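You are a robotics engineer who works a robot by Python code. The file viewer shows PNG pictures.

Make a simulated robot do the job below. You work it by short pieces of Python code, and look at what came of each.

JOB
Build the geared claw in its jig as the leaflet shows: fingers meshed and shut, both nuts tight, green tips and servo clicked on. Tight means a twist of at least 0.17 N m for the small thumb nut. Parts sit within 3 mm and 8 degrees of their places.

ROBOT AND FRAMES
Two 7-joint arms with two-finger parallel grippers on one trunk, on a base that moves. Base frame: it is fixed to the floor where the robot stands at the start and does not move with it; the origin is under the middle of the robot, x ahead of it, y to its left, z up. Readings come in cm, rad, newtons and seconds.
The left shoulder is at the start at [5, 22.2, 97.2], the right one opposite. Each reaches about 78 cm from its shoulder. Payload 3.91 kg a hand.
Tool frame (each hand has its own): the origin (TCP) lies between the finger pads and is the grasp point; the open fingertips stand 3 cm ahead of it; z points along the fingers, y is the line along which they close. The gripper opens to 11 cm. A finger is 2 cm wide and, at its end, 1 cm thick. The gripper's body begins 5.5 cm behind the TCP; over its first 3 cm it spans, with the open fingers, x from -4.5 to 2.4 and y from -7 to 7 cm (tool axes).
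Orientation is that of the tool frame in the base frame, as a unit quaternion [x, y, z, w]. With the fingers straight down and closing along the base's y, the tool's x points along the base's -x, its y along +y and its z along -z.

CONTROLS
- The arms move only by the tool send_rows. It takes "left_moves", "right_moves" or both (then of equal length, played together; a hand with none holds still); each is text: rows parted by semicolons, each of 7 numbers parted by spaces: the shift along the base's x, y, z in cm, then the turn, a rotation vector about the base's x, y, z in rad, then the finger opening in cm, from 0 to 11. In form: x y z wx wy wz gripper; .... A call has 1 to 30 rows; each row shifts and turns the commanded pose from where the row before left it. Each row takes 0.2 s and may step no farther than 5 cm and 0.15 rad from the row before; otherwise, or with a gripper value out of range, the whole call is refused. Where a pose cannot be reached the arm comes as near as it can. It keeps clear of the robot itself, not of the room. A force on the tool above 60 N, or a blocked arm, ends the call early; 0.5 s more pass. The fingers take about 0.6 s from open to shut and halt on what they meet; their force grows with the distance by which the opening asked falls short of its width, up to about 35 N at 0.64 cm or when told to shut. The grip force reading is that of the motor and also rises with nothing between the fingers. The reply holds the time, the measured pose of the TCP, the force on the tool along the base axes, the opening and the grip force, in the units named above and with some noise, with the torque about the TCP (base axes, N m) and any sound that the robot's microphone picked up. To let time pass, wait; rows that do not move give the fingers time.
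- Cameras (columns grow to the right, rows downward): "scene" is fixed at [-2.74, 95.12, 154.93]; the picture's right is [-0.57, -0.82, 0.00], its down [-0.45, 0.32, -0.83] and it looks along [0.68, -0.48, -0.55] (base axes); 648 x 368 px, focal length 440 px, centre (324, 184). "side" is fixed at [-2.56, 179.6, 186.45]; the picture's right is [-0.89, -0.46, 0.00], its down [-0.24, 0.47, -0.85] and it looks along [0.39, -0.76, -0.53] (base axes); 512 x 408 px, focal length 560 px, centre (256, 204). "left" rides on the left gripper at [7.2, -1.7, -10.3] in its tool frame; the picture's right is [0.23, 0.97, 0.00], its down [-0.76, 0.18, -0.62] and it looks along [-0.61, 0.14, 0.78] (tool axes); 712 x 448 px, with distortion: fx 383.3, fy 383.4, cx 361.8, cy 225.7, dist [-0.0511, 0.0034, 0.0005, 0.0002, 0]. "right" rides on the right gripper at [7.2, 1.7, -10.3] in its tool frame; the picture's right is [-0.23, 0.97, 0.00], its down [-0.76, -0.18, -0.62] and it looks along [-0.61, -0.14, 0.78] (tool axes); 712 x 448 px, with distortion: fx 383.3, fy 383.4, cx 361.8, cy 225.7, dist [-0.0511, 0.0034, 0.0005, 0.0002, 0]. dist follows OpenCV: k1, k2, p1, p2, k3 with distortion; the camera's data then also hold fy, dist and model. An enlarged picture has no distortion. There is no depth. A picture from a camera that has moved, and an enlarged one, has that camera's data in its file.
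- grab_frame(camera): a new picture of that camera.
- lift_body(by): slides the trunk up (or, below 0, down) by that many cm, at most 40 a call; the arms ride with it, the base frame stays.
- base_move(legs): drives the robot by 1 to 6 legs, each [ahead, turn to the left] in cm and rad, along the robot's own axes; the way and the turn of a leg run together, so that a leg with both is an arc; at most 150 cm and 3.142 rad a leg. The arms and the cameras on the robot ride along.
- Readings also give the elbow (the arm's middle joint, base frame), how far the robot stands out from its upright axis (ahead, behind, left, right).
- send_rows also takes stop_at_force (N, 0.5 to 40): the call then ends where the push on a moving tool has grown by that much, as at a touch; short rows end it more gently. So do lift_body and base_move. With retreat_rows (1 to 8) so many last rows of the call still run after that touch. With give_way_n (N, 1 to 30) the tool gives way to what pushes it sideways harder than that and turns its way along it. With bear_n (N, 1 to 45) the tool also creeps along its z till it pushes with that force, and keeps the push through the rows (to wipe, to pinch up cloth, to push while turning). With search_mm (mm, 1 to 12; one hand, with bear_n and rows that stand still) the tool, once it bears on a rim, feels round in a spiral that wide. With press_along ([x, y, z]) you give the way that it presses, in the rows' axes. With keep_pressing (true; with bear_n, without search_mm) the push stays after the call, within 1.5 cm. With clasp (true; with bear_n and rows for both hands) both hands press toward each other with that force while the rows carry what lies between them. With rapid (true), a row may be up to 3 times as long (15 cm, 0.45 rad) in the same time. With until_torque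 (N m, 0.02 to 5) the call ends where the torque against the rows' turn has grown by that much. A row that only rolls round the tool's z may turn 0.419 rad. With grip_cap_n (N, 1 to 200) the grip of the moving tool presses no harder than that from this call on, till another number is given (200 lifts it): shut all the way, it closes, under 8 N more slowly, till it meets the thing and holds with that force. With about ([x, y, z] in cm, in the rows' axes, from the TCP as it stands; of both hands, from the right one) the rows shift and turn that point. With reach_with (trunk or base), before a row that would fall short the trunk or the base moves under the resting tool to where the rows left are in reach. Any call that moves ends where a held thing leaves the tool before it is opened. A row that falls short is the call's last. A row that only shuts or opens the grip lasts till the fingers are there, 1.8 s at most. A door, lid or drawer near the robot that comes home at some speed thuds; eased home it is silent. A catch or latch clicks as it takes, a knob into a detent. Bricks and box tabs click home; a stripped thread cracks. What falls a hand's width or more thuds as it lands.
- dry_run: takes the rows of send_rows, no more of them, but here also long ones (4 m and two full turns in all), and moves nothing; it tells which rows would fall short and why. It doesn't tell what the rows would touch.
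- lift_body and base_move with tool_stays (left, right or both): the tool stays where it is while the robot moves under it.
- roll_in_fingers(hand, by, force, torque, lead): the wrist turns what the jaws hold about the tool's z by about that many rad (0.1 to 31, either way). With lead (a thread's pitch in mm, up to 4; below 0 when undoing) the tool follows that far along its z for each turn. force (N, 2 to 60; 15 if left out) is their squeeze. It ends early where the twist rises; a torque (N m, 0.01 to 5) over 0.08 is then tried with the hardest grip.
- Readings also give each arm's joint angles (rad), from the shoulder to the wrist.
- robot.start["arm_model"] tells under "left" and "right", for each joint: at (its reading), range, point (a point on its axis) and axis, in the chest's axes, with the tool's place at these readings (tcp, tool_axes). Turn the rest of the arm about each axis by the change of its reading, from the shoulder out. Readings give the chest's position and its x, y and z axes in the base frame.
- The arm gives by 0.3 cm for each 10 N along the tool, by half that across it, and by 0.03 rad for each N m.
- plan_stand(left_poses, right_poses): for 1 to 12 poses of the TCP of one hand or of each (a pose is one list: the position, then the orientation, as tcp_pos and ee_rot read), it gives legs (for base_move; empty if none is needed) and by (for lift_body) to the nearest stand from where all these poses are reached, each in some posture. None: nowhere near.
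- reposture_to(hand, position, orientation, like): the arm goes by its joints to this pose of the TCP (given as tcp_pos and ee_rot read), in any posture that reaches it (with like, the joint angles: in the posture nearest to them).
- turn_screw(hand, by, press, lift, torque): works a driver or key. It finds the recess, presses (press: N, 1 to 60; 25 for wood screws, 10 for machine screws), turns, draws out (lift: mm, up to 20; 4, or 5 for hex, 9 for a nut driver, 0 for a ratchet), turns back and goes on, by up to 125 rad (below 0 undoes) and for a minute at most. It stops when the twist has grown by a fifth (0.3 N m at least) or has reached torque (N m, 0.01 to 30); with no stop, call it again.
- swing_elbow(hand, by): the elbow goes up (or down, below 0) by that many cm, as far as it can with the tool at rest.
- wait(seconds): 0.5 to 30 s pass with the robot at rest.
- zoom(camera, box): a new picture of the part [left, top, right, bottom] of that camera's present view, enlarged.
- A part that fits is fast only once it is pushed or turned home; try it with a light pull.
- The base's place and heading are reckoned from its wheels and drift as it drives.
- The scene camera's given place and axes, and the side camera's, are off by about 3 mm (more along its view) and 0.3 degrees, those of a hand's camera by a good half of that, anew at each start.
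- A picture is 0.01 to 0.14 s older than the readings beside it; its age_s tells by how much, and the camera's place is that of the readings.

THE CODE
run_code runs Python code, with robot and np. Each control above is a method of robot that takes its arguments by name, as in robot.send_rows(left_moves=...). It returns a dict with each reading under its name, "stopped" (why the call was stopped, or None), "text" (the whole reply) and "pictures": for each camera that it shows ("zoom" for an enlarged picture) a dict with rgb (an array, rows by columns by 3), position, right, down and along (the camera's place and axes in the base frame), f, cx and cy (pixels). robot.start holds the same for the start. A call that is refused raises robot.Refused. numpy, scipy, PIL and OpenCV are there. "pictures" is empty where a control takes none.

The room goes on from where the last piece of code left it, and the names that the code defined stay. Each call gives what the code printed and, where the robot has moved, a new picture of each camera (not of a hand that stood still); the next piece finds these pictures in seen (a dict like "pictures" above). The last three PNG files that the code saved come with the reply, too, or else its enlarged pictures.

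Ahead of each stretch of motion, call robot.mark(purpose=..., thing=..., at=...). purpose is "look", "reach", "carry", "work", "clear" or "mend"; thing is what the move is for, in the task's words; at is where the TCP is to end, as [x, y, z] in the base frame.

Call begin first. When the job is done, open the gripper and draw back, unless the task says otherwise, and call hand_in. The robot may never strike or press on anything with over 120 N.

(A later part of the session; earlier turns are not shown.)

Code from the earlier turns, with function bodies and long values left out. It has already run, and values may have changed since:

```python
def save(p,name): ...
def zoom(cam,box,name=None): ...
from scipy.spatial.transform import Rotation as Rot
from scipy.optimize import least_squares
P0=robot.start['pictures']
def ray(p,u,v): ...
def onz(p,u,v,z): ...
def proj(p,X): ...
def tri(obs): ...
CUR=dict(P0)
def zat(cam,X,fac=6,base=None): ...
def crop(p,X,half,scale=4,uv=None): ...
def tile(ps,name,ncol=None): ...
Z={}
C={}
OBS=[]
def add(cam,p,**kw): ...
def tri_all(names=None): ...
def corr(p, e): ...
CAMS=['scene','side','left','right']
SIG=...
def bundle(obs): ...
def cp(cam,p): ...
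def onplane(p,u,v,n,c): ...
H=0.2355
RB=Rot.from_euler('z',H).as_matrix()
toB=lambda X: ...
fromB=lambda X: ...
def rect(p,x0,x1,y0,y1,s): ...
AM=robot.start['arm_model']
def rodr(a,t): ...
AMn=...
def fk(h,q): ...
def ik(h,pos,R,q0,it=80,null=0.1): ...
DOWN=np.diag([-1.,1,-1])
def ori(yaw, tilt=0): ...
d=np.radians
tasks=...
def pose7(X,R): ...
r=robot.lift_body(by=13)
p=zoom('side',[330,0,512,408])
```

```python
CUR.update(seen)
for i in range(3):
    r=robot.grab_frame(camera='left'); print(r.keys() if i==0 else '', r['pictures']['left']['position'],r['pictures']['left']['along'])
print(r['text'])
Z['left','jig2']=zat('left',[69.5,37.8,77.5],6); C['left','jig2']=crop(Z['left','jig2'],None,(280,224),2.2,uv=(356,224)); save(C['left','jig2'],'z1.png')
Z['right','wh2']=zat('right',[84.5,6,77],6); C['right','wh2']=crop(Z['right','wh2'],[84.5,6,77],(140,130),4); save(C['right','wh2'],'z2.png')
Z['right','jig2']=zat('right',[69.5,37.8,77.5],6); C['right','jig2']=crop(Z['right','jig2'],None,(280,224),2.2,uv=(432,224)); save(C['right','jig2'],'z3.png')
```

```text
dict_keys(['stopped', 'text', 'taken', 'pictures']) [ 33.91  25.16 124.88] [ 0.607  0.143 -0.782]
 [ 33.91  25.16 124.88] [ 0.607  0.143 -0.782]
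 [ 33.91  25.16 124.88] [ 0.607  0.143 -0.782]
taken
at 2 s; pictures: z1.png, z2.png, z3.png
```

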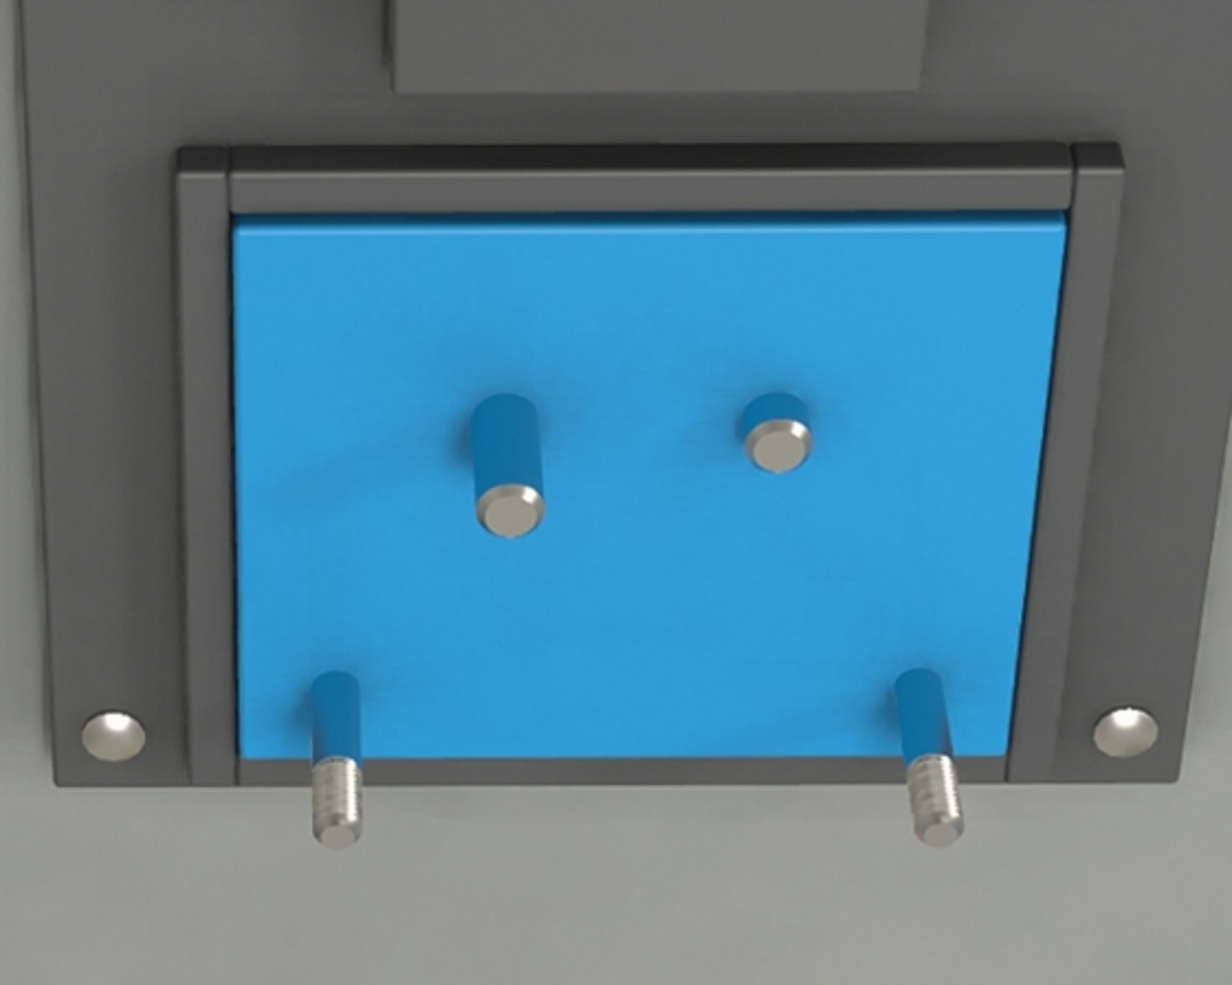

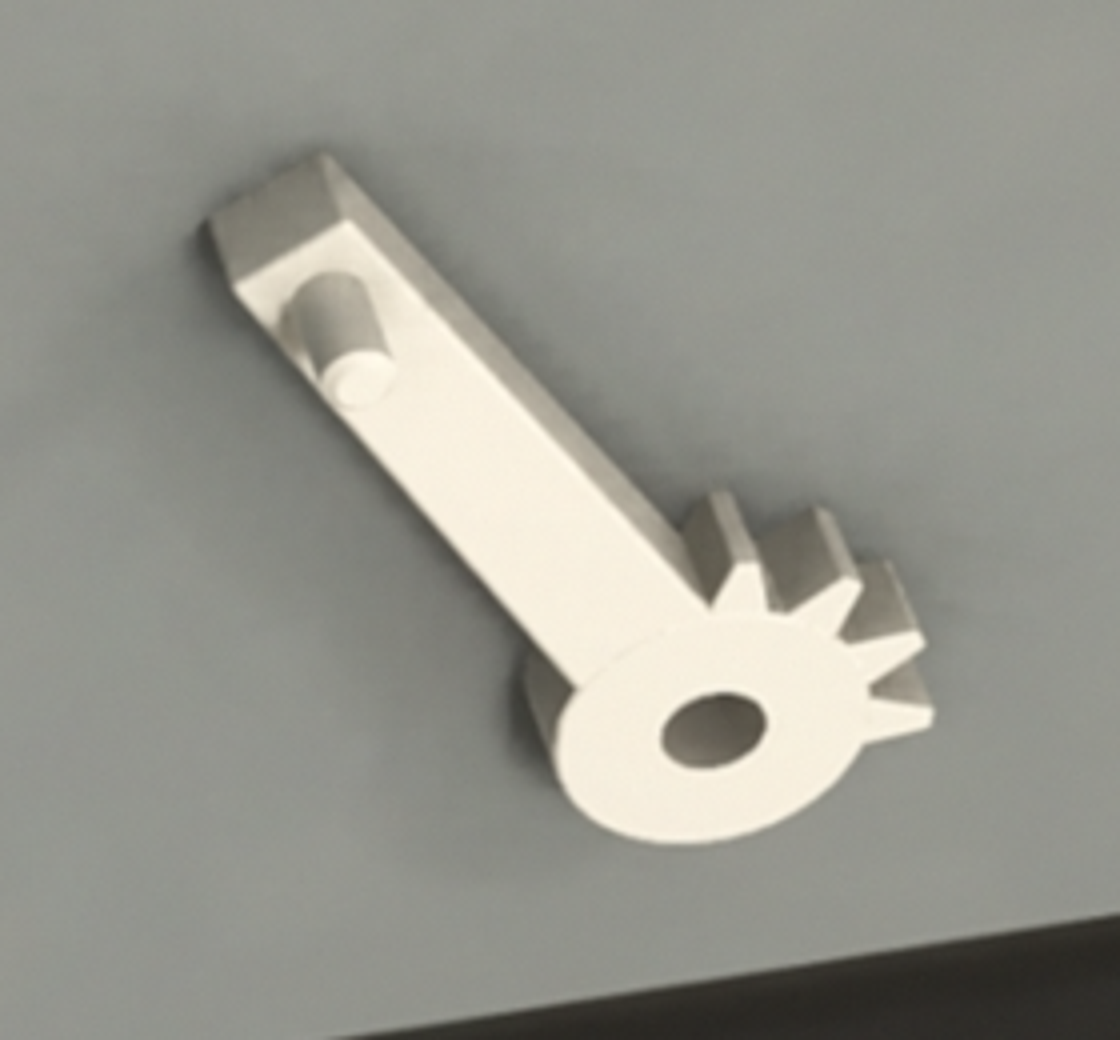

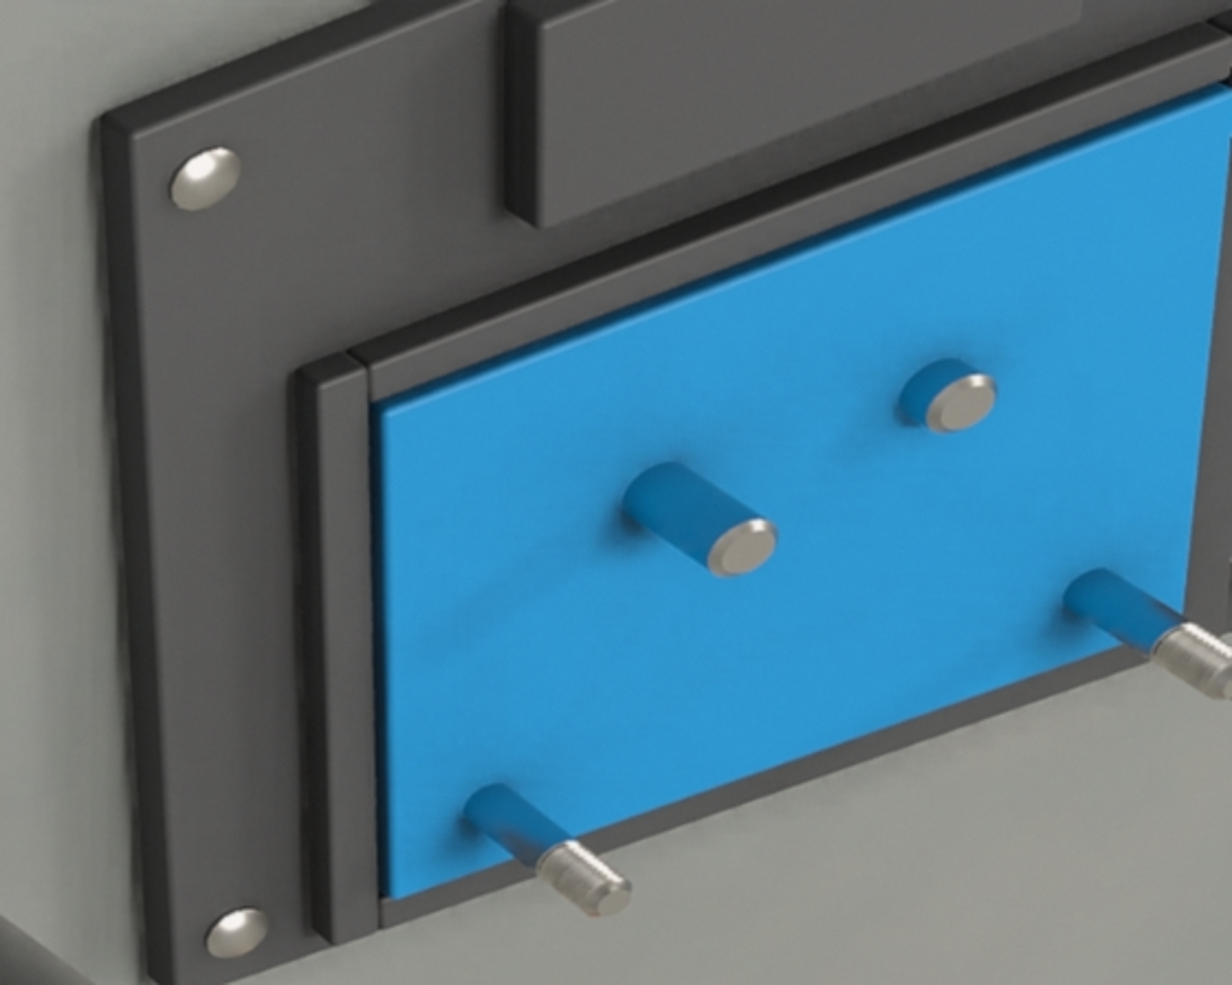

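```python
add('left',C['left','jig2'],bpFL=(1064,228),bpFR=(235,233),bpBL=(1006,757),bpBR=(241,759),shortTop=(778.5,450.5),longTop=(510.5,515.5),studLtop=(940,834),studRtop=(338,837),rivBL=(1126,732),rivBR=(114,736),blkBL=(919,91),blkBR=(396,94))
add('right',C['right','wh2'],whHole=(714,731),whPeg=(360,386),whC1=(348,219),whC2=(235,288),whC1b=(325,152),whT2=(922,638),whT3=(856,582))
add('right',C['right','jig2'],bpFR=(386,418),bpBR=(396,897),shortTop=(966,406),longTop=(746.5,551),studRtop=(614,902),rivFR=(206,178),rivBR=(236,933),blkBR=(541,229),blkFR=(540,24))
E,PT2=bundle(OBS); PT2['g2']=onz(cp('scene',C['scene','g2']),476.5-320,157,PT2['g1'][2]); PT=PT2
for c in E: print(c,E[c][:3],np.degrees(E[c][3:]))
for n in PT: print(n,toB(PT[n]),end='; ')
q=cp('right',C['right','wh2']); zt=PT['whHole'][2]; c0=onz(q,714,731,zt); ax=PT['whPeg']-PT['whHole']; a0=np.arctan2(ax[1],ax[0])
for uv in [(748,562),(856,582),(922,638),(932,716),(560,740),(680,843),(661,738)]:
    v=onz(q,*uv,zt)-c0; print('tooth',np.hypot(*v[:2]).round(2),np.degrees((np.arctan2(v[1],v[0])-a0+np.pi)%(2*np.pi)-np.pi).round(1))
goal=fromB([41.5,7.5,0])[:2]; p0=np.array([0.01,-0.17]); h0=0.004
def f(x):
    L,h1=x; p=p0.copy()
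    for a,b in [(h0,h1),(h1,H)]: p=p+L*np.sinc((b-a)/2/np.pi)*np.array([np.cos((a+b)/2),np.sin((a+b)/2)])
    return p-goal
L,h1=least_squares(f,[21,0.7]).x; print(L,h1)
r=robot.base_move(legs=[[float(L),float(h1-h0)],[float(L),float(H-h1)]]); print(r['text']); LAST=r
```

```text
rms 0.4904594551009517
scene [0.034 0.08  0.342] [ 0.001  0.165 -0.264]
side [ 0.062 -0.008  0.219] [-0.101  0.014 -0.123]
left [-0.082  0.374 -0.205] [ 0.062 -0.192 -0.156]
right [ 0.026 -0.363  0.061] [-0.424  0.147  0.004]
bpFL [72.676 25.289 77.712]; bpFR [72.746 15.729 77.724]; bpBL [80.806 25.322 77.707]; shortTop [75.479 22.106 78.305]; longTop [75.493 18.915 79.499]; rivFR [68.7   14.101 76.995]; rivBL [81.04  26.943 77.006]; rivBR [81.072 14.122 77.004]; blkFL [67.919 23.468 77.672]; blkFR [67.941 17.541 77.621]; blkBL [70.83  23.501 77.665]; blkBR [70.854 17.555 77.679]; studLtop [79.665 24.139 80.431]; studRtop [79.676 16.931 80.435]; studLbase [79.651 24.146 77.795]; studRbase [79.646 16.961 77.788]; longBase [75.479 18.913 77.769]; shortBase [75.472 22.119 77.768]; bpBR [80.845 15.791 77.687]; rivFL [68.671 26.911 77.016]; cvBL [77.534  4.671 76.541]; cvBR [71.583 -2.808 76.571]; cvFR [66.093  1.605 76.652]; cvFL [72.058  9.077 76.604]; cvHL [75.833  4.569 76.629]; cvHR [71.388 -1.134 76.589]; cvBoss [69.355  3.054 78.004]; cvSH [71.342  5.562 76.595]; whHole [ 86.617 -13.205  77.164]; whPeg [ 80.638 -14.801  78.245]; whC1 [ 79.936 -14.424  77.096]; whC2 [ 80.182 -15.427  77.132]; whT2 [ 86.387 -11.403  77.148]; whT3 [ 85.533 -11.741  77.152]; whC1b [ 79.93  -14.413  76.219]; orHole [ 88.101 -43.765  77.219]; orPeg [ 83.828 -48.225  78.324]; orC1 [ 83.02  -48.232  77.223]; orC1b [ 83.058 -48.425  76.21 ]; nutL [70.961 40.183 77.555]; nutM [ 66.565 -12.894  77.559]; nutR [ 93.734 -47.276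  77.595]; g1 [ 71.805 -14.235  77.654]; sp1 [74.523 32.722 77.226]; sp2 [99.496 36.244 77.227]; svA [92.299  6.188 79.586]; svB [92.313  5.01  79.584]; svC [90.102  5.018 79.604]; svD [90.047  6.265 79.658]; svSA [93.601  7.62  77.22 ]; svSC [88.661  3.654 77.209]; svSD [88.67   7.608 77.235]; svSAb [93.567  7.64  76.212]; svDb [90.077  6.158 77.284]; g2 [112.762  35.859  77.654]; tooth 1.88 -37.6
tooth 1.84 -67.6
tooth 1.82 -96.9
tooth 1.79 -126.2
tooth 1.27 53.0
tooth 1.27 138.0
tooth 0.43 58.9
21.479483370757496 0.7157261934512166
time_s: 6.1
left_tcp_pos: [73.06, 52.25, 114.67]
left_ee_rot: [-0.116, 0.993, 0.0, 0.0]
left_force: [-0.5, -0.8, -0.8]
left_torque: [-0.02, -0.01, 0.01]
left_grip_width: 11.0
left_finger_force: 0.1
left_joint angles: [2.114, 0.892, -1.529, 1.613, 1.958, -2.009, 0.815]
left_elbow: [50.43, 64.92, 120.8]
right_tcp_pos: [79.3, 17.8, 122.95]
right_ee_rot: [-0.117, 0.993, 0.0, 0.0]
right_force: [1.2, 0.0, -0.6]
right_torque: [-0.03, 0.0, -0.02]
right_grip_width: 11.0
right_finger_force: 0.1
right_joint angles: [2.262, 0.354, -1.491, 1.316, -0.976, 2.009, -2.016]
right_elbow: [72.5, -6.84, 128.54]
trunk travel left (down, up): [-34.5, 13.7]
robot x, y, heading: [38.72, 16.57, 0.23]
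stands out: [46.1, 29.3, 50.5, 37.1]
chest position: [39.02, 16.81, 110.34]
chest axes: [[0.973, 0.2307, -0.0001], [-0.2307, 0.973, 0.0], [0.0001, 0.0, 1.0]]
at 6 s; pictures: scene, right, left, side
```

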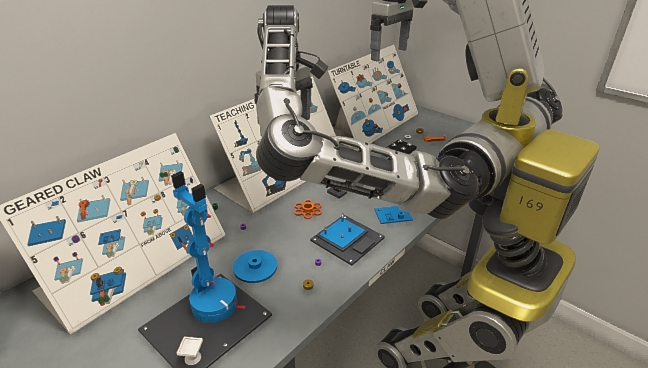

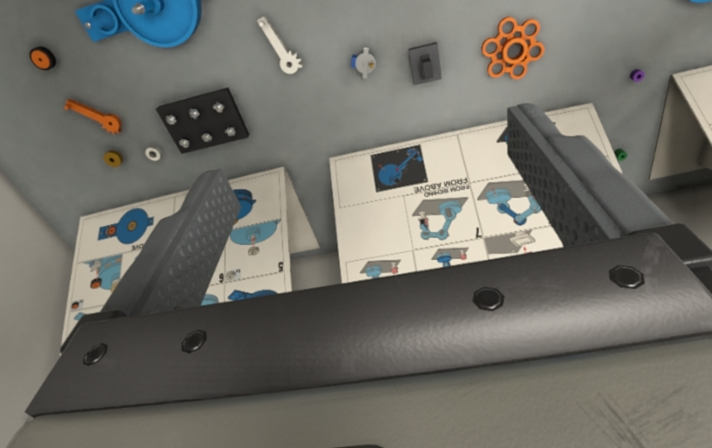

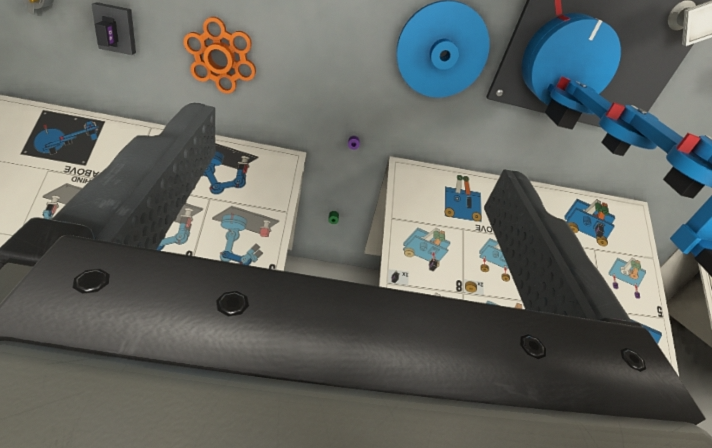

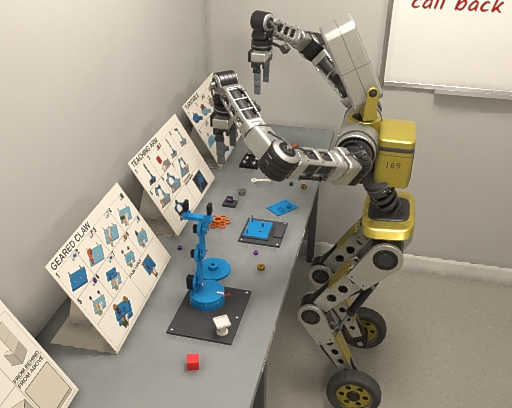

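```python
CUR.update(seen); print(seen['scene']['position'],seen['side']['position'])
NPRE=len(OBS)
def look(cam,X,half,scale,fac=6):
    z=zat(cam,X,fac); return crop(z,X,half,scale)
V={}
V['or']=look('right',(PT['orHole']+PT['orPeg'])/2,(220,140),2.7); save(V['or'],'z1.png')
V['a']=look('right',PT['whHole'],100,2); V['b']=look('right',PT['sp2'],50,4); V['c']=look('right',PT['g2'],50,4)
V['d']=look('left',PT['sp2'],50,4); V['e']=look('left',PT['g2'],50,4); V['f']=look('right',PT['nutR'],80,2.5)
tile([V[k] for k in 'abcdef'],'z2.png',3)
sv=(PT['svA']+PT['svC'])/2-[0,0,1.5]
V['svr']=look('right',sv,150,2); V['svl']=look('left',sv,200,1.5); tile([V['svr'],V['svl']],'z3.png')
```

```text
[ -2.74  95.12 154.93] [ -2.56 179.6  186.45]
at 6 s; pictures: z1.png, z2.png, z3.png
```

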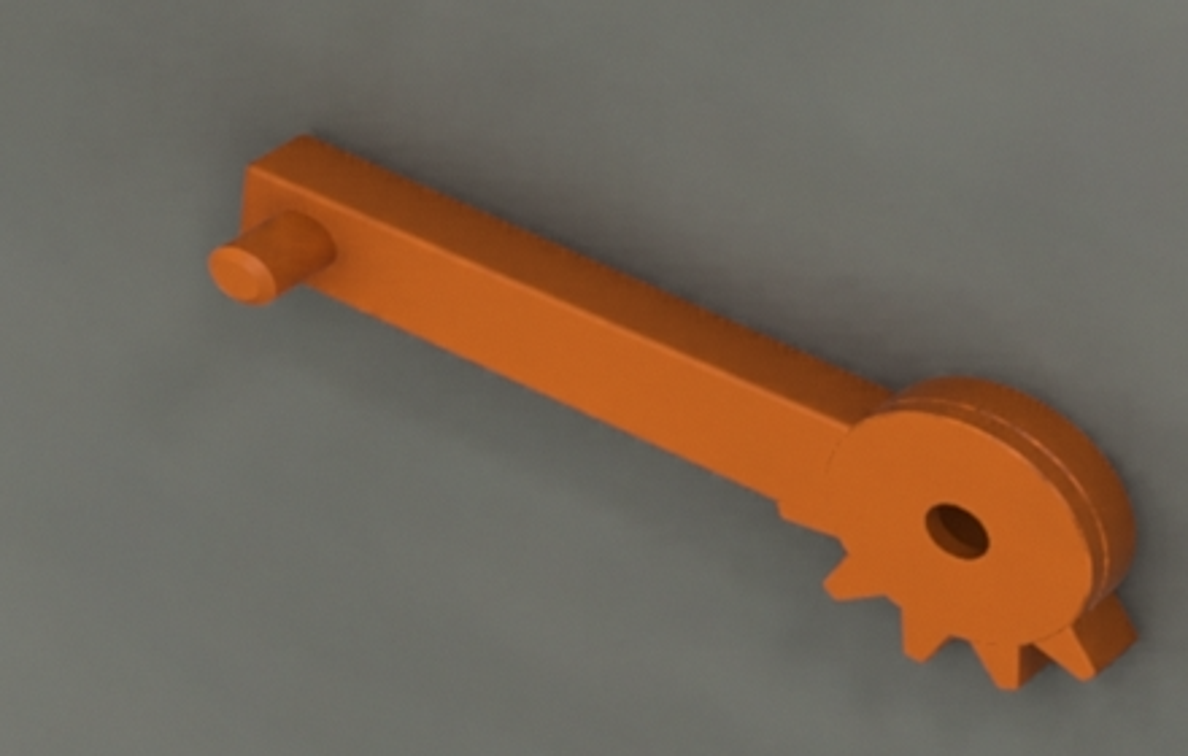

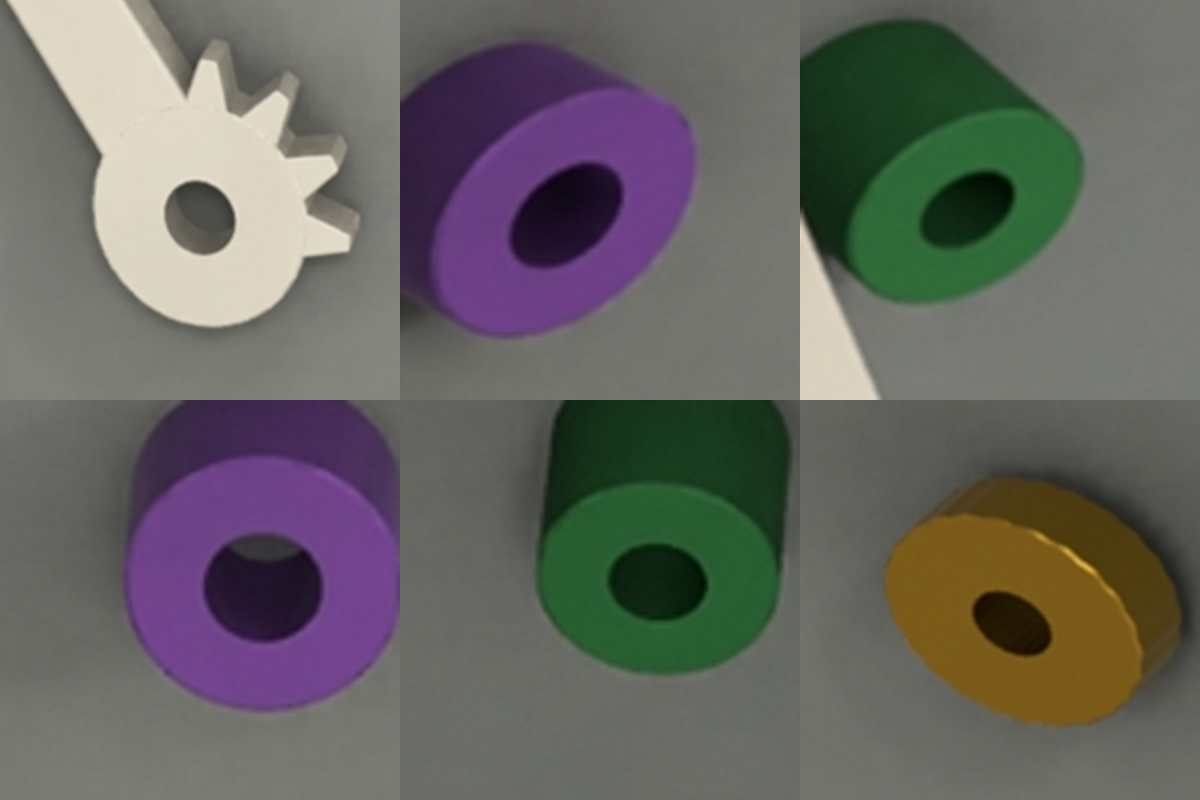

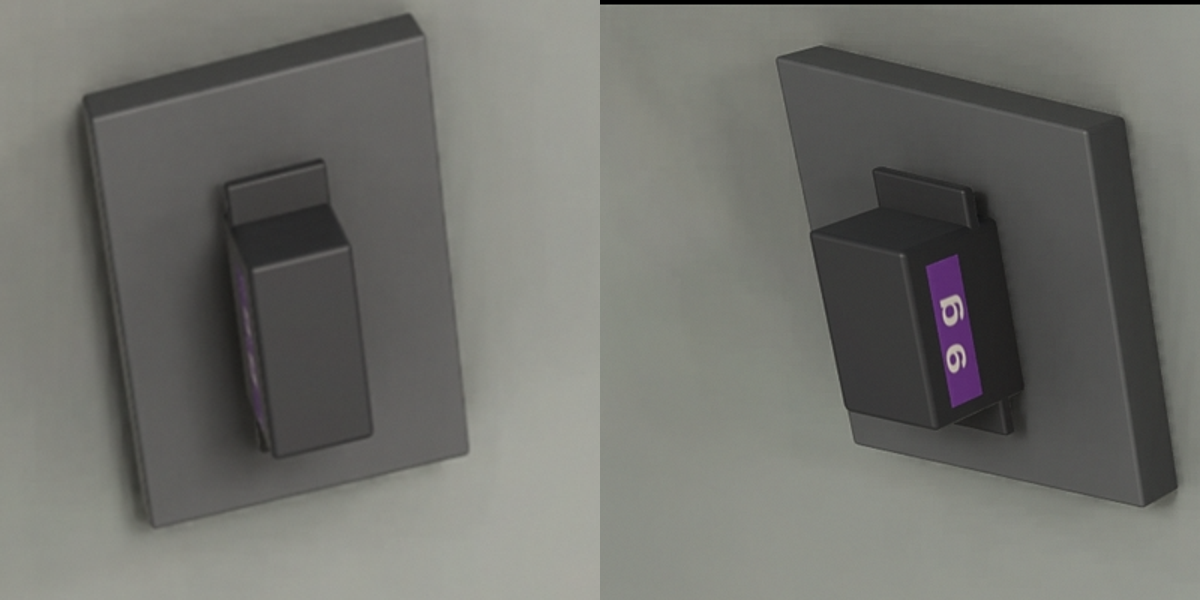

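```python
add('scene',C['scene','g2'],g2=(476.5-320,157))
add('right',V['or'],orHole=(957,531),orPeg=(233,277),orC1=(248,166),orC1b=(306,133))
add('right',V['a'],whHole=(200,217.5)); add('right',V['b'],sp2=(567-400,215)); add('right',V['c'],g2=(967.5-800,209.5))
add('left',V['d'],sp2=(263.5,587-400)); add('left',V['e'],g2=(658-400,582-400)); add('right',V['f'],nutR=(1012.5-800,623-400))
add('right',V['svr'],svA=(373,436),svB=(274,459),svC=(253,269),svD=(351,246),svSA=(470,454),svSC=(94,120),svSD=(425,36))
add('left',V['svl'],svA=(936-600,429),svB=(845-600,408),svC=(810-600,234),svD=(904-600,254),svSA=(1143-600,506),svSC=(777-600,58),svSD=(1086-600,130),svSAb=(1178-600,487))
def vkey(c,p): return (c,)+tuple(np.round(p['position'],2))
PRE={vkey(c,p) for n,c,p,u,v in OBS[:NPRE]}
from scipy.sparse import lil_matrix
ZEQ=[('nutL','nutM'),('sp1','sp2'),('whC1b','svSAb'),('orC1b','svSAb'),('g1','g2'),('orHole','whHole')]
EXTRA=[]
def bundle(obs,verbose=True):
    from collections import OrderedDict
    dd=OrderedDict()
    for n,c,p,u,v in obs: dd.setdefault(n,[]).append((p,u,v))
    names=[n for n in dd if len(dd[n])>1]
    ob=[o for o in obs if o[0] in names]
    views=list(OrderedDict((vkey(c,p),1) for n,c,p,u,v in ob))
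    nv=len(views); o1=27; o2=27+6*nv
    ci=np.array([CAMS.index(o[1]) for o in ob]); vi=np.array([views.index(vkey(o[1],o[2])) for o in ob]); pi=np.array([names.index(o[0]) for o in ob])
    pre=np.array([vkey(o[1],o[2]) in PRE for o in ob])
    Ms=[]
    for o in ob:
        U,_,Vt=np.linalg.svd(np.stack([o[2]['right'],o[2]['down'],o[2]['along']],1)); Ms.append(U@Vt)
    Ms=np.array(Ms); Os=np.array([o[2]['position'] for o in ob])
    dc=np.array([M.T@ray(o[2],o[3],o[4])[1] for M,o in zip(Ms,ob)]); dc=dc[:,:2]/dc[:,2:]
    w=np.array([0.012+0.0002*np.linalg.norm(o[2]['position']-tri(dd[o[0]])[0]) for o in ob])
    sv=np.array([[.06]*3+[.0008]*3 if v[0] in('left','right') else [1e-3]*3+[1e-5]*3 for v in views]).ravel()
    sc=np.concatenate([SIG[c] for c in CAMS])
    x0=np.concatenate([np.zeros(o2)]+[tri(dd[n])[0] for n in names])
    def res(x):
        Xs=x[o2:].reshape(-1,3); X=Xs[pi].copy()
        od=x[24:27]; X[pre]=(X[pre]-[39,17,0])@Rot.from_euler('z',od[2]).as_matrix().T+[39+od[0],17+od[1],0]
        e=x[:24].reshape(4,6)[ci]+x[o1:o2].reshape(-1,6)[vi]
        Y=np.einsum('nji,nj->ni',Ms,X-Os)-e[:,:3]; Y=Rot.from_rotvec(e[:,3:]).inv().apply(Y)
        r=((Y[:,:2]/Y[:,2:]-dc)*Y[:,2:]/w[:,None]).ravel()
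        g=lambda n:Xs[names.index(n)]
        ex=[(g(a)[2]-g(b)[2])/0.02 for a,b in ZEQ]
        for fn in EXTRA: ex+=list(np.atleast_1d(fn(g,x[:24].reshape(4,6))))
        return np.r_[r,x[:24]/sc,od/[.5,.5,.01],x[o1:o2]/sv,ex]
    s=least_squares(res,x0,loss='soft_l1',f_scale=2.0,x_scale=np.r_[sc,[.5,.5,.01],sv,np.ones(len(x0)-o2)*.1])
    if verbose: print('rms',np.sqrt(np.mean(s.fun**2)).round(2),'odo',s.x[24:27],'worst',[(ob[i//2][0],ob[i//2][1],round(s.fun[i],1)) for i in np.argsort(-abs(s.fun[:2*len(ob)]))[:3]])
    global E,PT,ODO,VE,PB
    E={c:s.x[6*k:6*k+6] for k,c in enumerate(CAMS)}; ODO=s.x[24:27]
    VE={v:s.x[o1+6*k:o1+6*k+6] for k,v in enumerate(views)}
    PT={n:s.x[o2+3*i:o2+3+3*i] for i,n in enumerate(names)}; PB={n:toB(X) for n,X in PT.items()}
    if verbose:
        for c in E: print(c,E[c][:3],np.degrees(E[c][3:]))
def cp(cam,p):
    q=corr(p,E[cam]+VE.get(vkey(cam,p),0))
    if vkey(cam,p) in PRE:
        Ri=Rot.from_euler('z',-ODO[2]).as_matrix()
        q['position']=Ri@(q['position']-[39+ODO[0],17+ODO[1],0])+[39,17,0]
        for k in('right','down','along'): q[k]=Ri@q[k]
    return q
bundle(OBS)
for n in PT: print(n,PB[n],end='; ')
q=cp('right',V['or']); zt=PT['orHole'][2]; c0=onz(q,957,531,zt); ax=PT['orPeg']-PT['orHole']; a0=np.arctan2(ax[1],ax[0])
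for uv in [(780,510),(829,592),(913,658),(1007,688),(1086,680)]:
    v=onz(q,*uv,zt)-c0; print('tooth',np.hypot(*v[:2]).round(2),np.degrees((np.arctan2(v[1],v[0])-a0+np.pi)%(2*np.pi)-np.pi).round(1))
V['gap']=crop(zoom('left',[235,140,450,290]),None,(200,224),2.5,uv=(356,224)); save(V['gap'],'z1.png')
V['gapr']=crop(zoom('right',[580,60,712,190]),None,(300,224),2,uv=(356,224)); save(V['gapr'],'z2.png')
```

```text
rms 0.33 odo [-0.283  0.119 -0.005] worst [('bpFR', 'right', np.float64(-1.5)), ('bpBR', 'right', np.float64(1.2)), ('bpFR', 'side', np.float64(-1.1))]
scene [-0.113  0.174  0.277] [ 0.     0.223 -0.196]
side [-0.022  0.01   0.046] [-0.129  0.047 -0.059]
left [-0.046  0.055 -0.103] [-0.171 -0.122 -0.062]
right [ 0.005 -0.038 -0.058] [-0.045  0.145 -0.044]
bpFL [72.796 25.375 77.653]; bpFR [72.899 15.823 77.655]; bpBL [80.924 25.444 77.662]; shortTop [75.604 22.215 78.252]; longTop [75.637 19.018 79.442]; rivFR [68.854 14.18  76.93 ]; rivBL [81.155 27.066 76.942]; rivBR [81.241 14.245 76.93 ]; blkFL [68.051 23.531 77.597]; blkFR [68.088 17.609 77.579]; blkBL [70.959 23.579 77.596]; blkBR [70.998 17.644 77.621]; studLtop [79.786 24.251 80.359]; studRtop [79.835 17.046 80.366]; studLbase [79.778 24.259 77.729]; studRbase [79.806 17.066 77.72 ]; longBase [75.626 19.008 77.704]; shortBase [75.604 22.219 77.703]; bpBR [80.991 15.898 77.636]; rivFL [68.784 26.978 76.949]; cvBL [77.745  4.757 76.461]; cvBR [71.782 -2.66  76.534]; cvFR [66.305  1.657 76.574]; cvFL [72.244  9.163 76.523]; cvHL [76.041  4.651 76.547]; cvHR [71.587 -0.997 76.552]; cvBoss [69.542  3.163 77.952]; cvSH [71.517  5.681 76.549]; whHole [ 86.9   -13.117  77.057]; whPeg [ 80.944 -14.756  78.125]; whC1 [ 80.243 -14.381  76.982]; whC2 [ 80.497 -15.386  77.017]; whT2 [ 86.675 -11.319  77.031]; whT3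 [ 85.824 -11.663  77.033]; whC1b [ 80.234 -14.364  76.116]; orHole [ 88.55  -43.789  77.057]; orPeg [ 84.266 -48.295  78.16 ]; orC1 [ 83.514 -48.335  77.026]; orC1b [ 83.503 -48.307  76.113]; nutL [71.039 40.237 77.453]; nutM [ 66.85  -12.899  77.452]; nutR [ 94.197 -47.244  77.45 ]; g1 [ 72.1   -14.219  77.538]; sp1 [74.62  32.824 77.167]; sp2 [99.596 36.427 77.164]; svA [92.515  6.329 79.516]; svB [92.52   5.152 79.507]; svC [90.307  5.18  79.547]; svD [90.306  6.324 79.516]; svSA [93.825  7.741 77.129]; svSC [88.906  3.761 77.117]; svSD [88.876  7.706 77.135]; svSAb [93.795  7.772 76.114]; svDb [90.292  6.284 77.192]; g2 [112.916  36.06   77.538]; tooth 1.78 22.9
tooth 1.78 52.9
tooth 1.79 83.6
tooth 1.79 113.8
tooth 1.81 142.4
at 6 s; pictures: z1.png, z2.png
```

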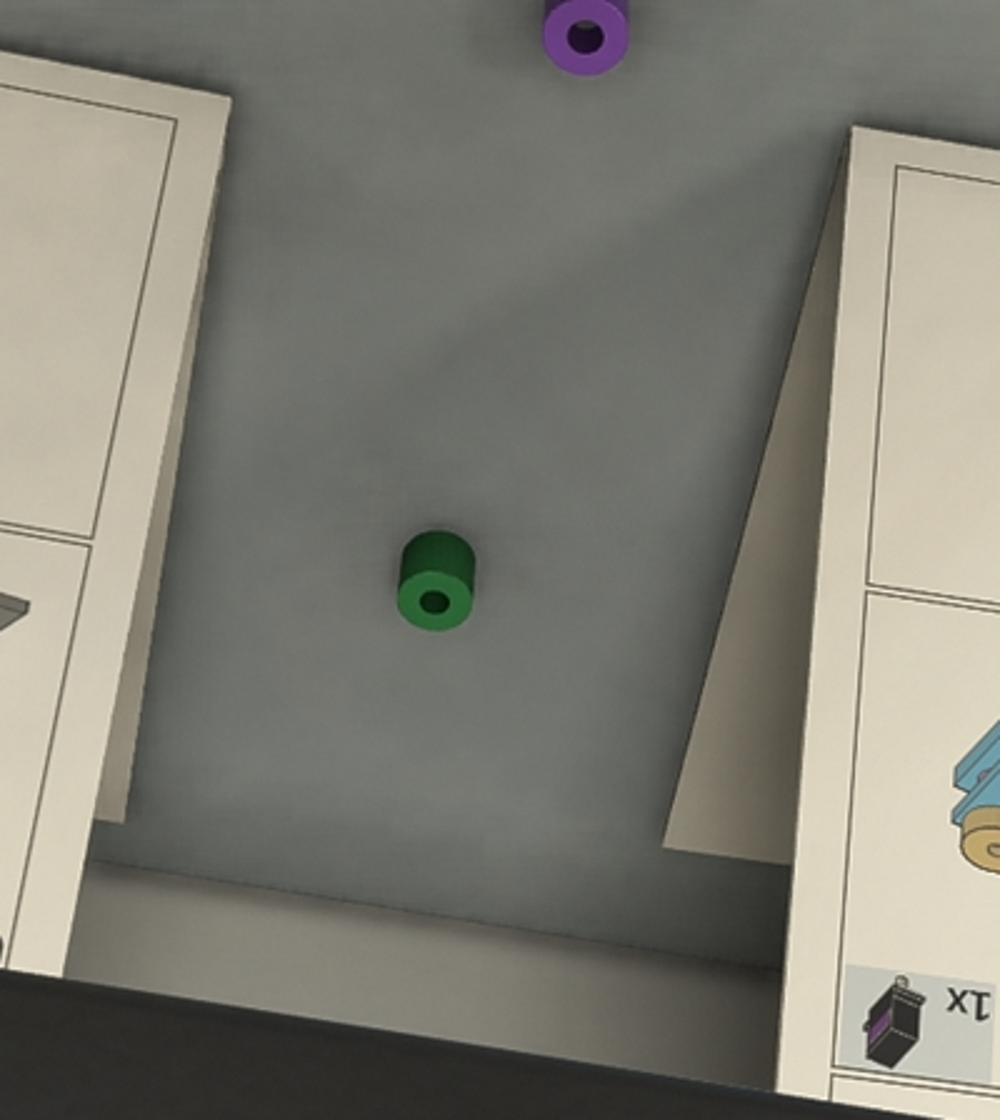

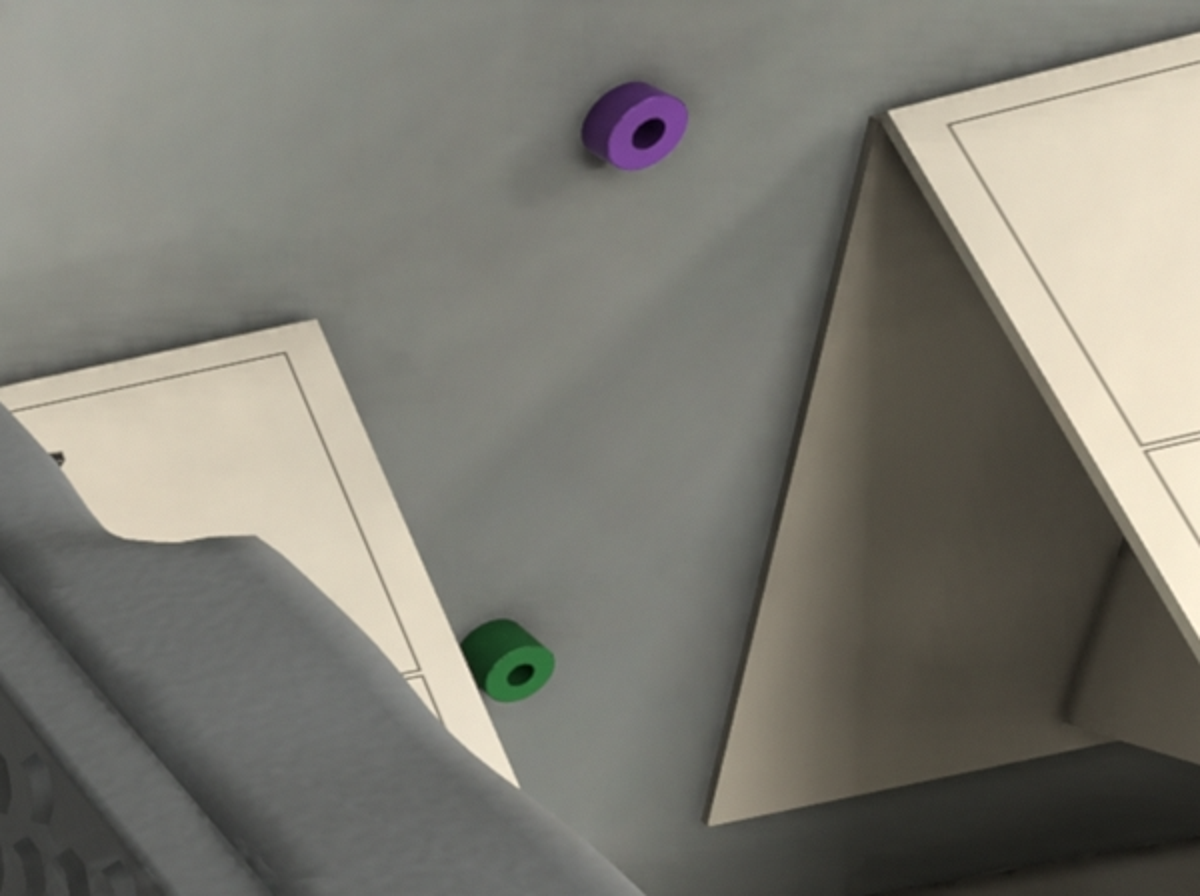

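```python
A=cp('left',V['gap']);B=cp('right',V['gapr'])
add('left',V['gap'],tBL=(231,97),cBR=(853,125),cFoot=(663,847),tIn=(176,120),cIn=(897,166),tMid=(94,538),cMid=(869,583))
add('right',V['gapr'],tBL=(317,319),cBR=(888,110),cFoot=(709,826),tIn=(286,352),cIn=(949,125),tMid=(419,669),cMid=(1142,445))
add('scene',crop(Z['scene','g2'],None,(324,184),2,uv=(324,184)),tBL=(868,431),cBR=(591,656),tIn=(882,395),cIn=(554,648),tMid=(761,123))
add('side',crop(Z['side','g2'],None,(256,204),2,uv=(256,204)),tBL=(753,452),cBR=(678,682),tIn=(752,415),cIn=(652,682),tMid=(596,187))
bundle(OBS,False)
for n in ['tBL','cBR','cFoot','tIn','cIn','tMid','cMid','g2']: print(n,PB[n])
def meas(h,r=None):
    r=r or LAST
    return toB(r[h+'_tcp_pos']),RB.T@Rot.from_quat(r[h+'_ee_rot']).as_matrix()
CMD={h:[*meas(h),11.0] for h in('left','right')}
def yawof(R): return np.arctan2(-R[0,1],R[1,1])
def plan(h,pts,R=None,g=None,n=None,vmax=4.0,wmax=0.14,rspan=(0,1),gspan=(0,0.8),smooth=0.12):
    """a flowing path from the commanded pose through pts (bench frame)"""
    p0,R0,g0=CMD[h]; R=R0 if R is None else R; g=g0 if g is None else g
    P=np.array([p0]+[np.array(p,float) for p in pts]); s=np.r_[0,np.cumsum(np.linalg.norm(np.diff(P,axis=0),axis=1)+1e-9)]; Ls=s[-1]; s=s/Ls
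    N=401; u=np.linspace(0,1,N); Q=np.stack([np.interp(u,s,P[:,k]) for k in range(3)],1)
    if len(P)>2:
        w=max(1,int(N*min(smooth,s[1],1-s[-2]))); ker=np.hanning(2*w+3)[1:-1]; ker/=ker.sum()
        Qe=np.vstack([2*Q[0]-Q[w:0:-1],Q,2*Q[-1]-Q[-2:-w-2:-1]]); Q=np.stack([np.convolve(Qe[:,k],ker,'valid') for k in range(3)],1)
    rv=Rot.from_matrix(R@R0.T).as_rotvec()
    def prof(t,a=0.25):
        v=1/(1-a); return np.where(t<a,v*t*t/2/a,np.where(t>1-a,1-v*(1-t)**2/2/a,v*(t-a/2)))
    for m in ([n] if n else range(1,61)):
        t=prof(np.arange(m+1)/m); X=np.stack([np.interp(t,u,Q[:,k]) for k in range(3)],1)
        fr=np.clip((t-rspan[0])/(rspan[1]-rspan[0]),0,1); G=g0+(g-g0)*np.clip((t-gspan[0])/(gspan[1]-gspan[0]),0,1)
        dX=np.diff(X,axis=0); dR=np.diff(fr)[:,None]*rv
        if n or (np.linalg.norm(dX,axis=1).max()<=vmax and np.linalg.norm(dR,axis=1).max()<=wmax): break
    return np.c_[dX,dR,G[1:]]
def txt(rows): return '; '.join(' '.join('%.5f'%x for x in np.r_[fromB(r[:3]),fromB(r[3:6]),r[6]]) for r in np.array(rows,float))
def status(h,r=None):
    r=r or LAST; p,R=meas(h,r)
    print(h,'t',r['time_s'],'pos',p,'cmd',CMD[h][0],'yaw %.2f'%np.degrees(yawof(R)),'zaxis',R[:,2],'F',toB(r[h+'_force']).round(1),'T',toB(r[h+'_torque']).round(2),'w',r[h+'_grip_width'],'gf',r[h+'_finger_force'],'\n   q',r[h+'_joint angles'],'elbow',toB(r[h+'_elbow']).round(1),'chest z',r['chest position'][2])
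STD=('time_s','left_','right_','trunk travel','robot x','stands out','chest ')
def extra(r):
    for l in r['text'].splitlines():
        if not l.startswith(STD) or 'mean' in l: print('  >',l)
    if r['stopped']: print('  STOPPED:',r['stopped'])
def send(left=None,right=None,quiet=False,**kw):
    global LAST
    a={}
    if left is not None: a['left_moves']=txt(left)
    if right is not None: a['right_moves']=txt(right)
    r=robot.send_rows(**a,**kw); LAST=r
    for h,rows in(('left',left),('right',right)):
        if rows is None: continue
        rows=np.array(rows,float)
        CMD[h][0]=CMD[h][0]+rows[:,:3].sum(0)
        for w in rows[:,3:6]: CMD[h][1]=Rot.from_rotvec(w).as_matrix()@CMD[h][1]
        CMD[h][2]=rows[-1,6]
        if r['stopped'] or 'bear_n' in kw or 'give_way_n' in kw: CMD[h][0],CMD[h][1]=meas(h,r)
        if not quiet: status(h,r)
    if not quiet or r['stopped']: extra(r)
    CUR.update(r['pictures'])
    return r
def dry(left=None,right=None):
    a={}
    if left is not None: a['left_moves']=txt(left)
    if right is not None: a['right_moves']=txt(right)
    print(robot.dry_run(**a)['text'])
def mark(purpose,thing,at): robot.mark(purpose=purpose,thing=thing,at=[round(float(x),2) for x in fromB(at)])
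ZT=76.1
v=PB['orPeg']-PB['orHole']; yo=np.arctan2(v[1],v[0]); u_=np.array([np.cos(yo),np.sin(yo),0])
go=PB['orHole']+3.15*u_; go[2]=ZT+3.25; print(go,np.degrees(yo))
rows=plan('right',[go+[0,4,13],go+[0,0,4]],ori(yo),3.2); print(len(rows)); dry(right=rows)
```

```text
tBL [102.559  30.258  76.629]
cBR [100.468  41.861  76.618]
cFoot [119.688  42.676  76.381]
tIn [102.903  29.341  77.279]
cIn [100.806  42.779  77.26 ]
tMid [107.244  29.362  84.753]
cMid [105.135  42.985  84.697]
g2 [112.854  36.092  77.58 ]
[ 86.358 -46.068  79.35 ] -133.49670735372723
23
every row is in reach
at 6 s; pictures: scene, side
```

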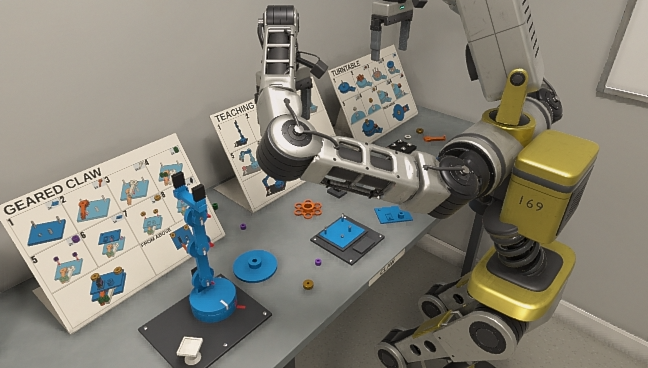

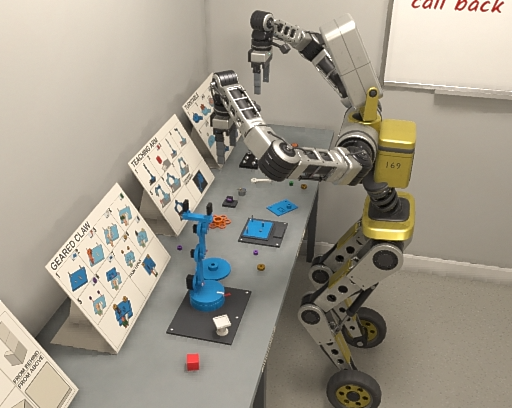

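```python
mark('reach','orange geared finger',go)
send(right=rows)
def lookB(cam,X,half,scale,fac=6):
    Xw=fromB(X); z=zat(cam,Xw,fac); return crop(z,None,half,scale,uv=proj(cp(cam,z),Xw))
def full(cam,X,fac,scale=1.5):
    z=zat(cam,fromB(X),fac); Hh,W=z['rgb'].shape[:2]; return crop(z,None,(W//2,Hh//2),scale,uv=(W//2,Hh//2))
V['o1']=full('right',(PB['orHole']+PB['orPeg'])/2,2.6,1.8); save(V['o1'],'z1.png')
```

```text
right t 11.0 pos [ 86.415 -45.859  83.37 ] cmd [ 86.358 -46.068  83.35 ] yaw -133.75 zaxis [-0.003 -0.003 -1.   ] F [-0.2  0.8  0. ] T [ 0.04  0.02 -0.03] w 3.2 gf 0.1 
   q [1.766, 1.189, -2.155, 1.183, -1.342, 1.232, -0.874] elbow [ 59.3 -42.1 111.9] chest z 110.29
  > right joints allow a turn about the tool's z of: [3.84, -2.094]
at 11 s; pictures: scene, right, side, z1.png
```

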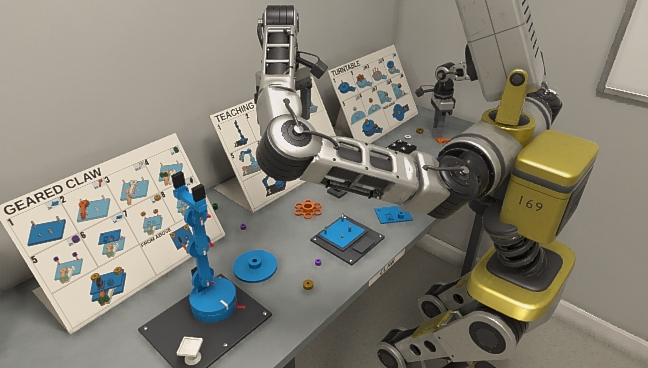

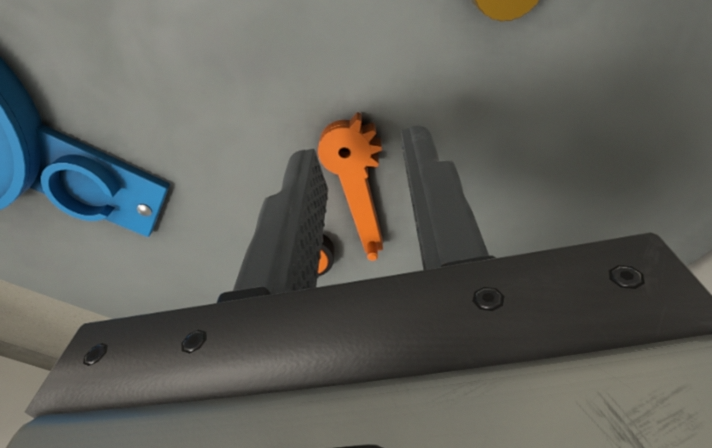

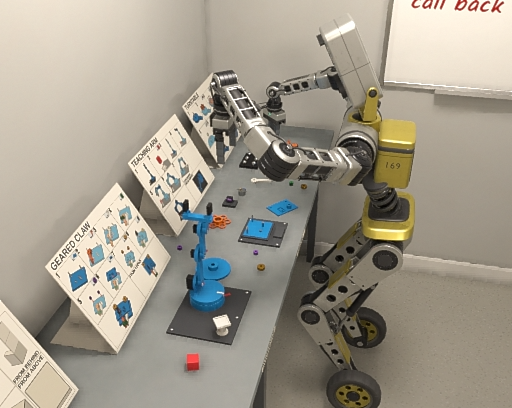

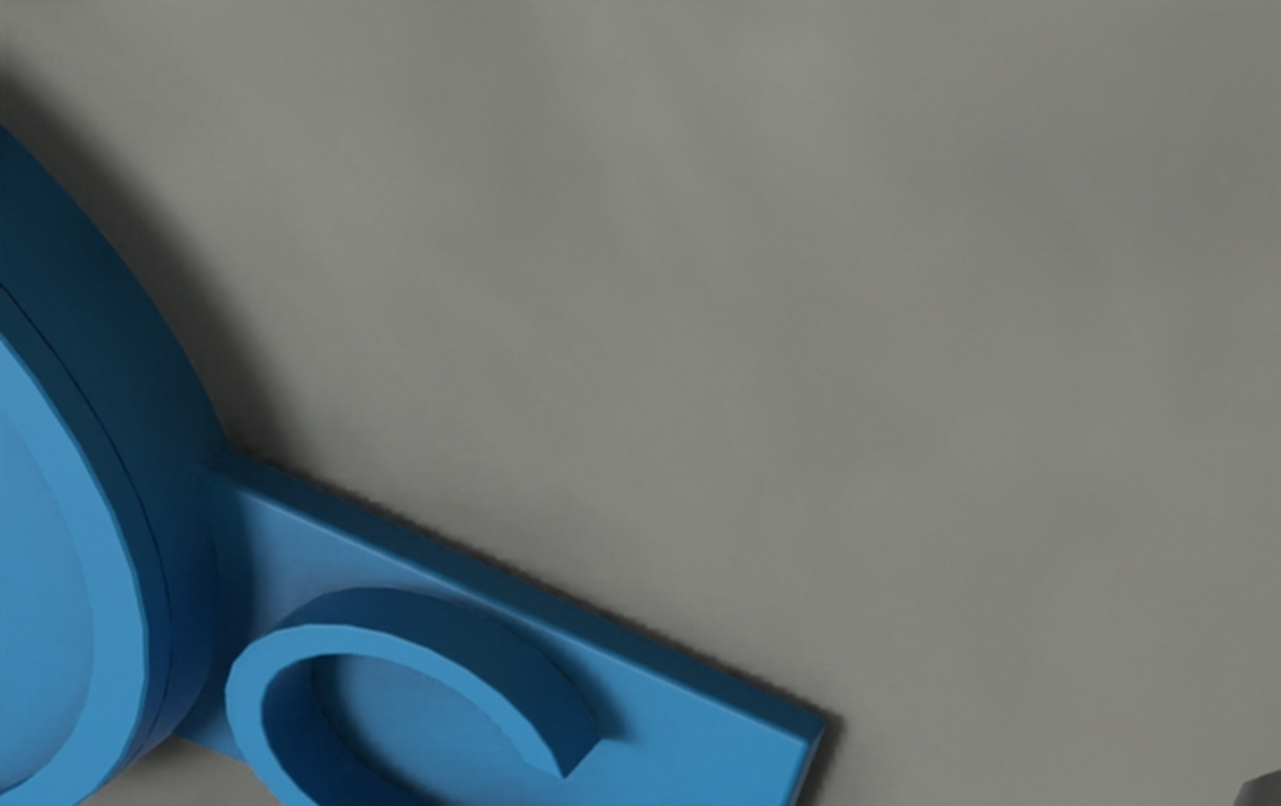

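```python
def zat(cam,X,fac=6,base=None):
    p=robot.grab_frame(camera=cam)['pictures'][cam] if cam in('left','right') else P0[cam]
    u,v=proj(cp(cam,p),X); Hh,W=p['rgb'].shape[:2]
    w,h=W/fac,Hh/fac
    l=min(max(u-w/2,0),W-w); t=min(max(v-h/2,0),Hh-h)
    return zoom(cam,[float(l),float(t),float(l+w),float(t+h)])
V['o1']=full('right',(PB['orHole']+PB['orPeg'])/2+[.5,.5,0],2.4,1.8); save(V['o1'],'z1.png')
print(proj(cp('right',V['o1']),[PT['orHole'],PT['orPeg']]))
p,R=meas('right'); print(R.T@(toB(V['o1']['position'])-p))
```

```text
[[583.056 164.889]
 [716.661 733.257]]
[  7.217   1.873 -10.543]
at 11 s; pictures: z1.png
```

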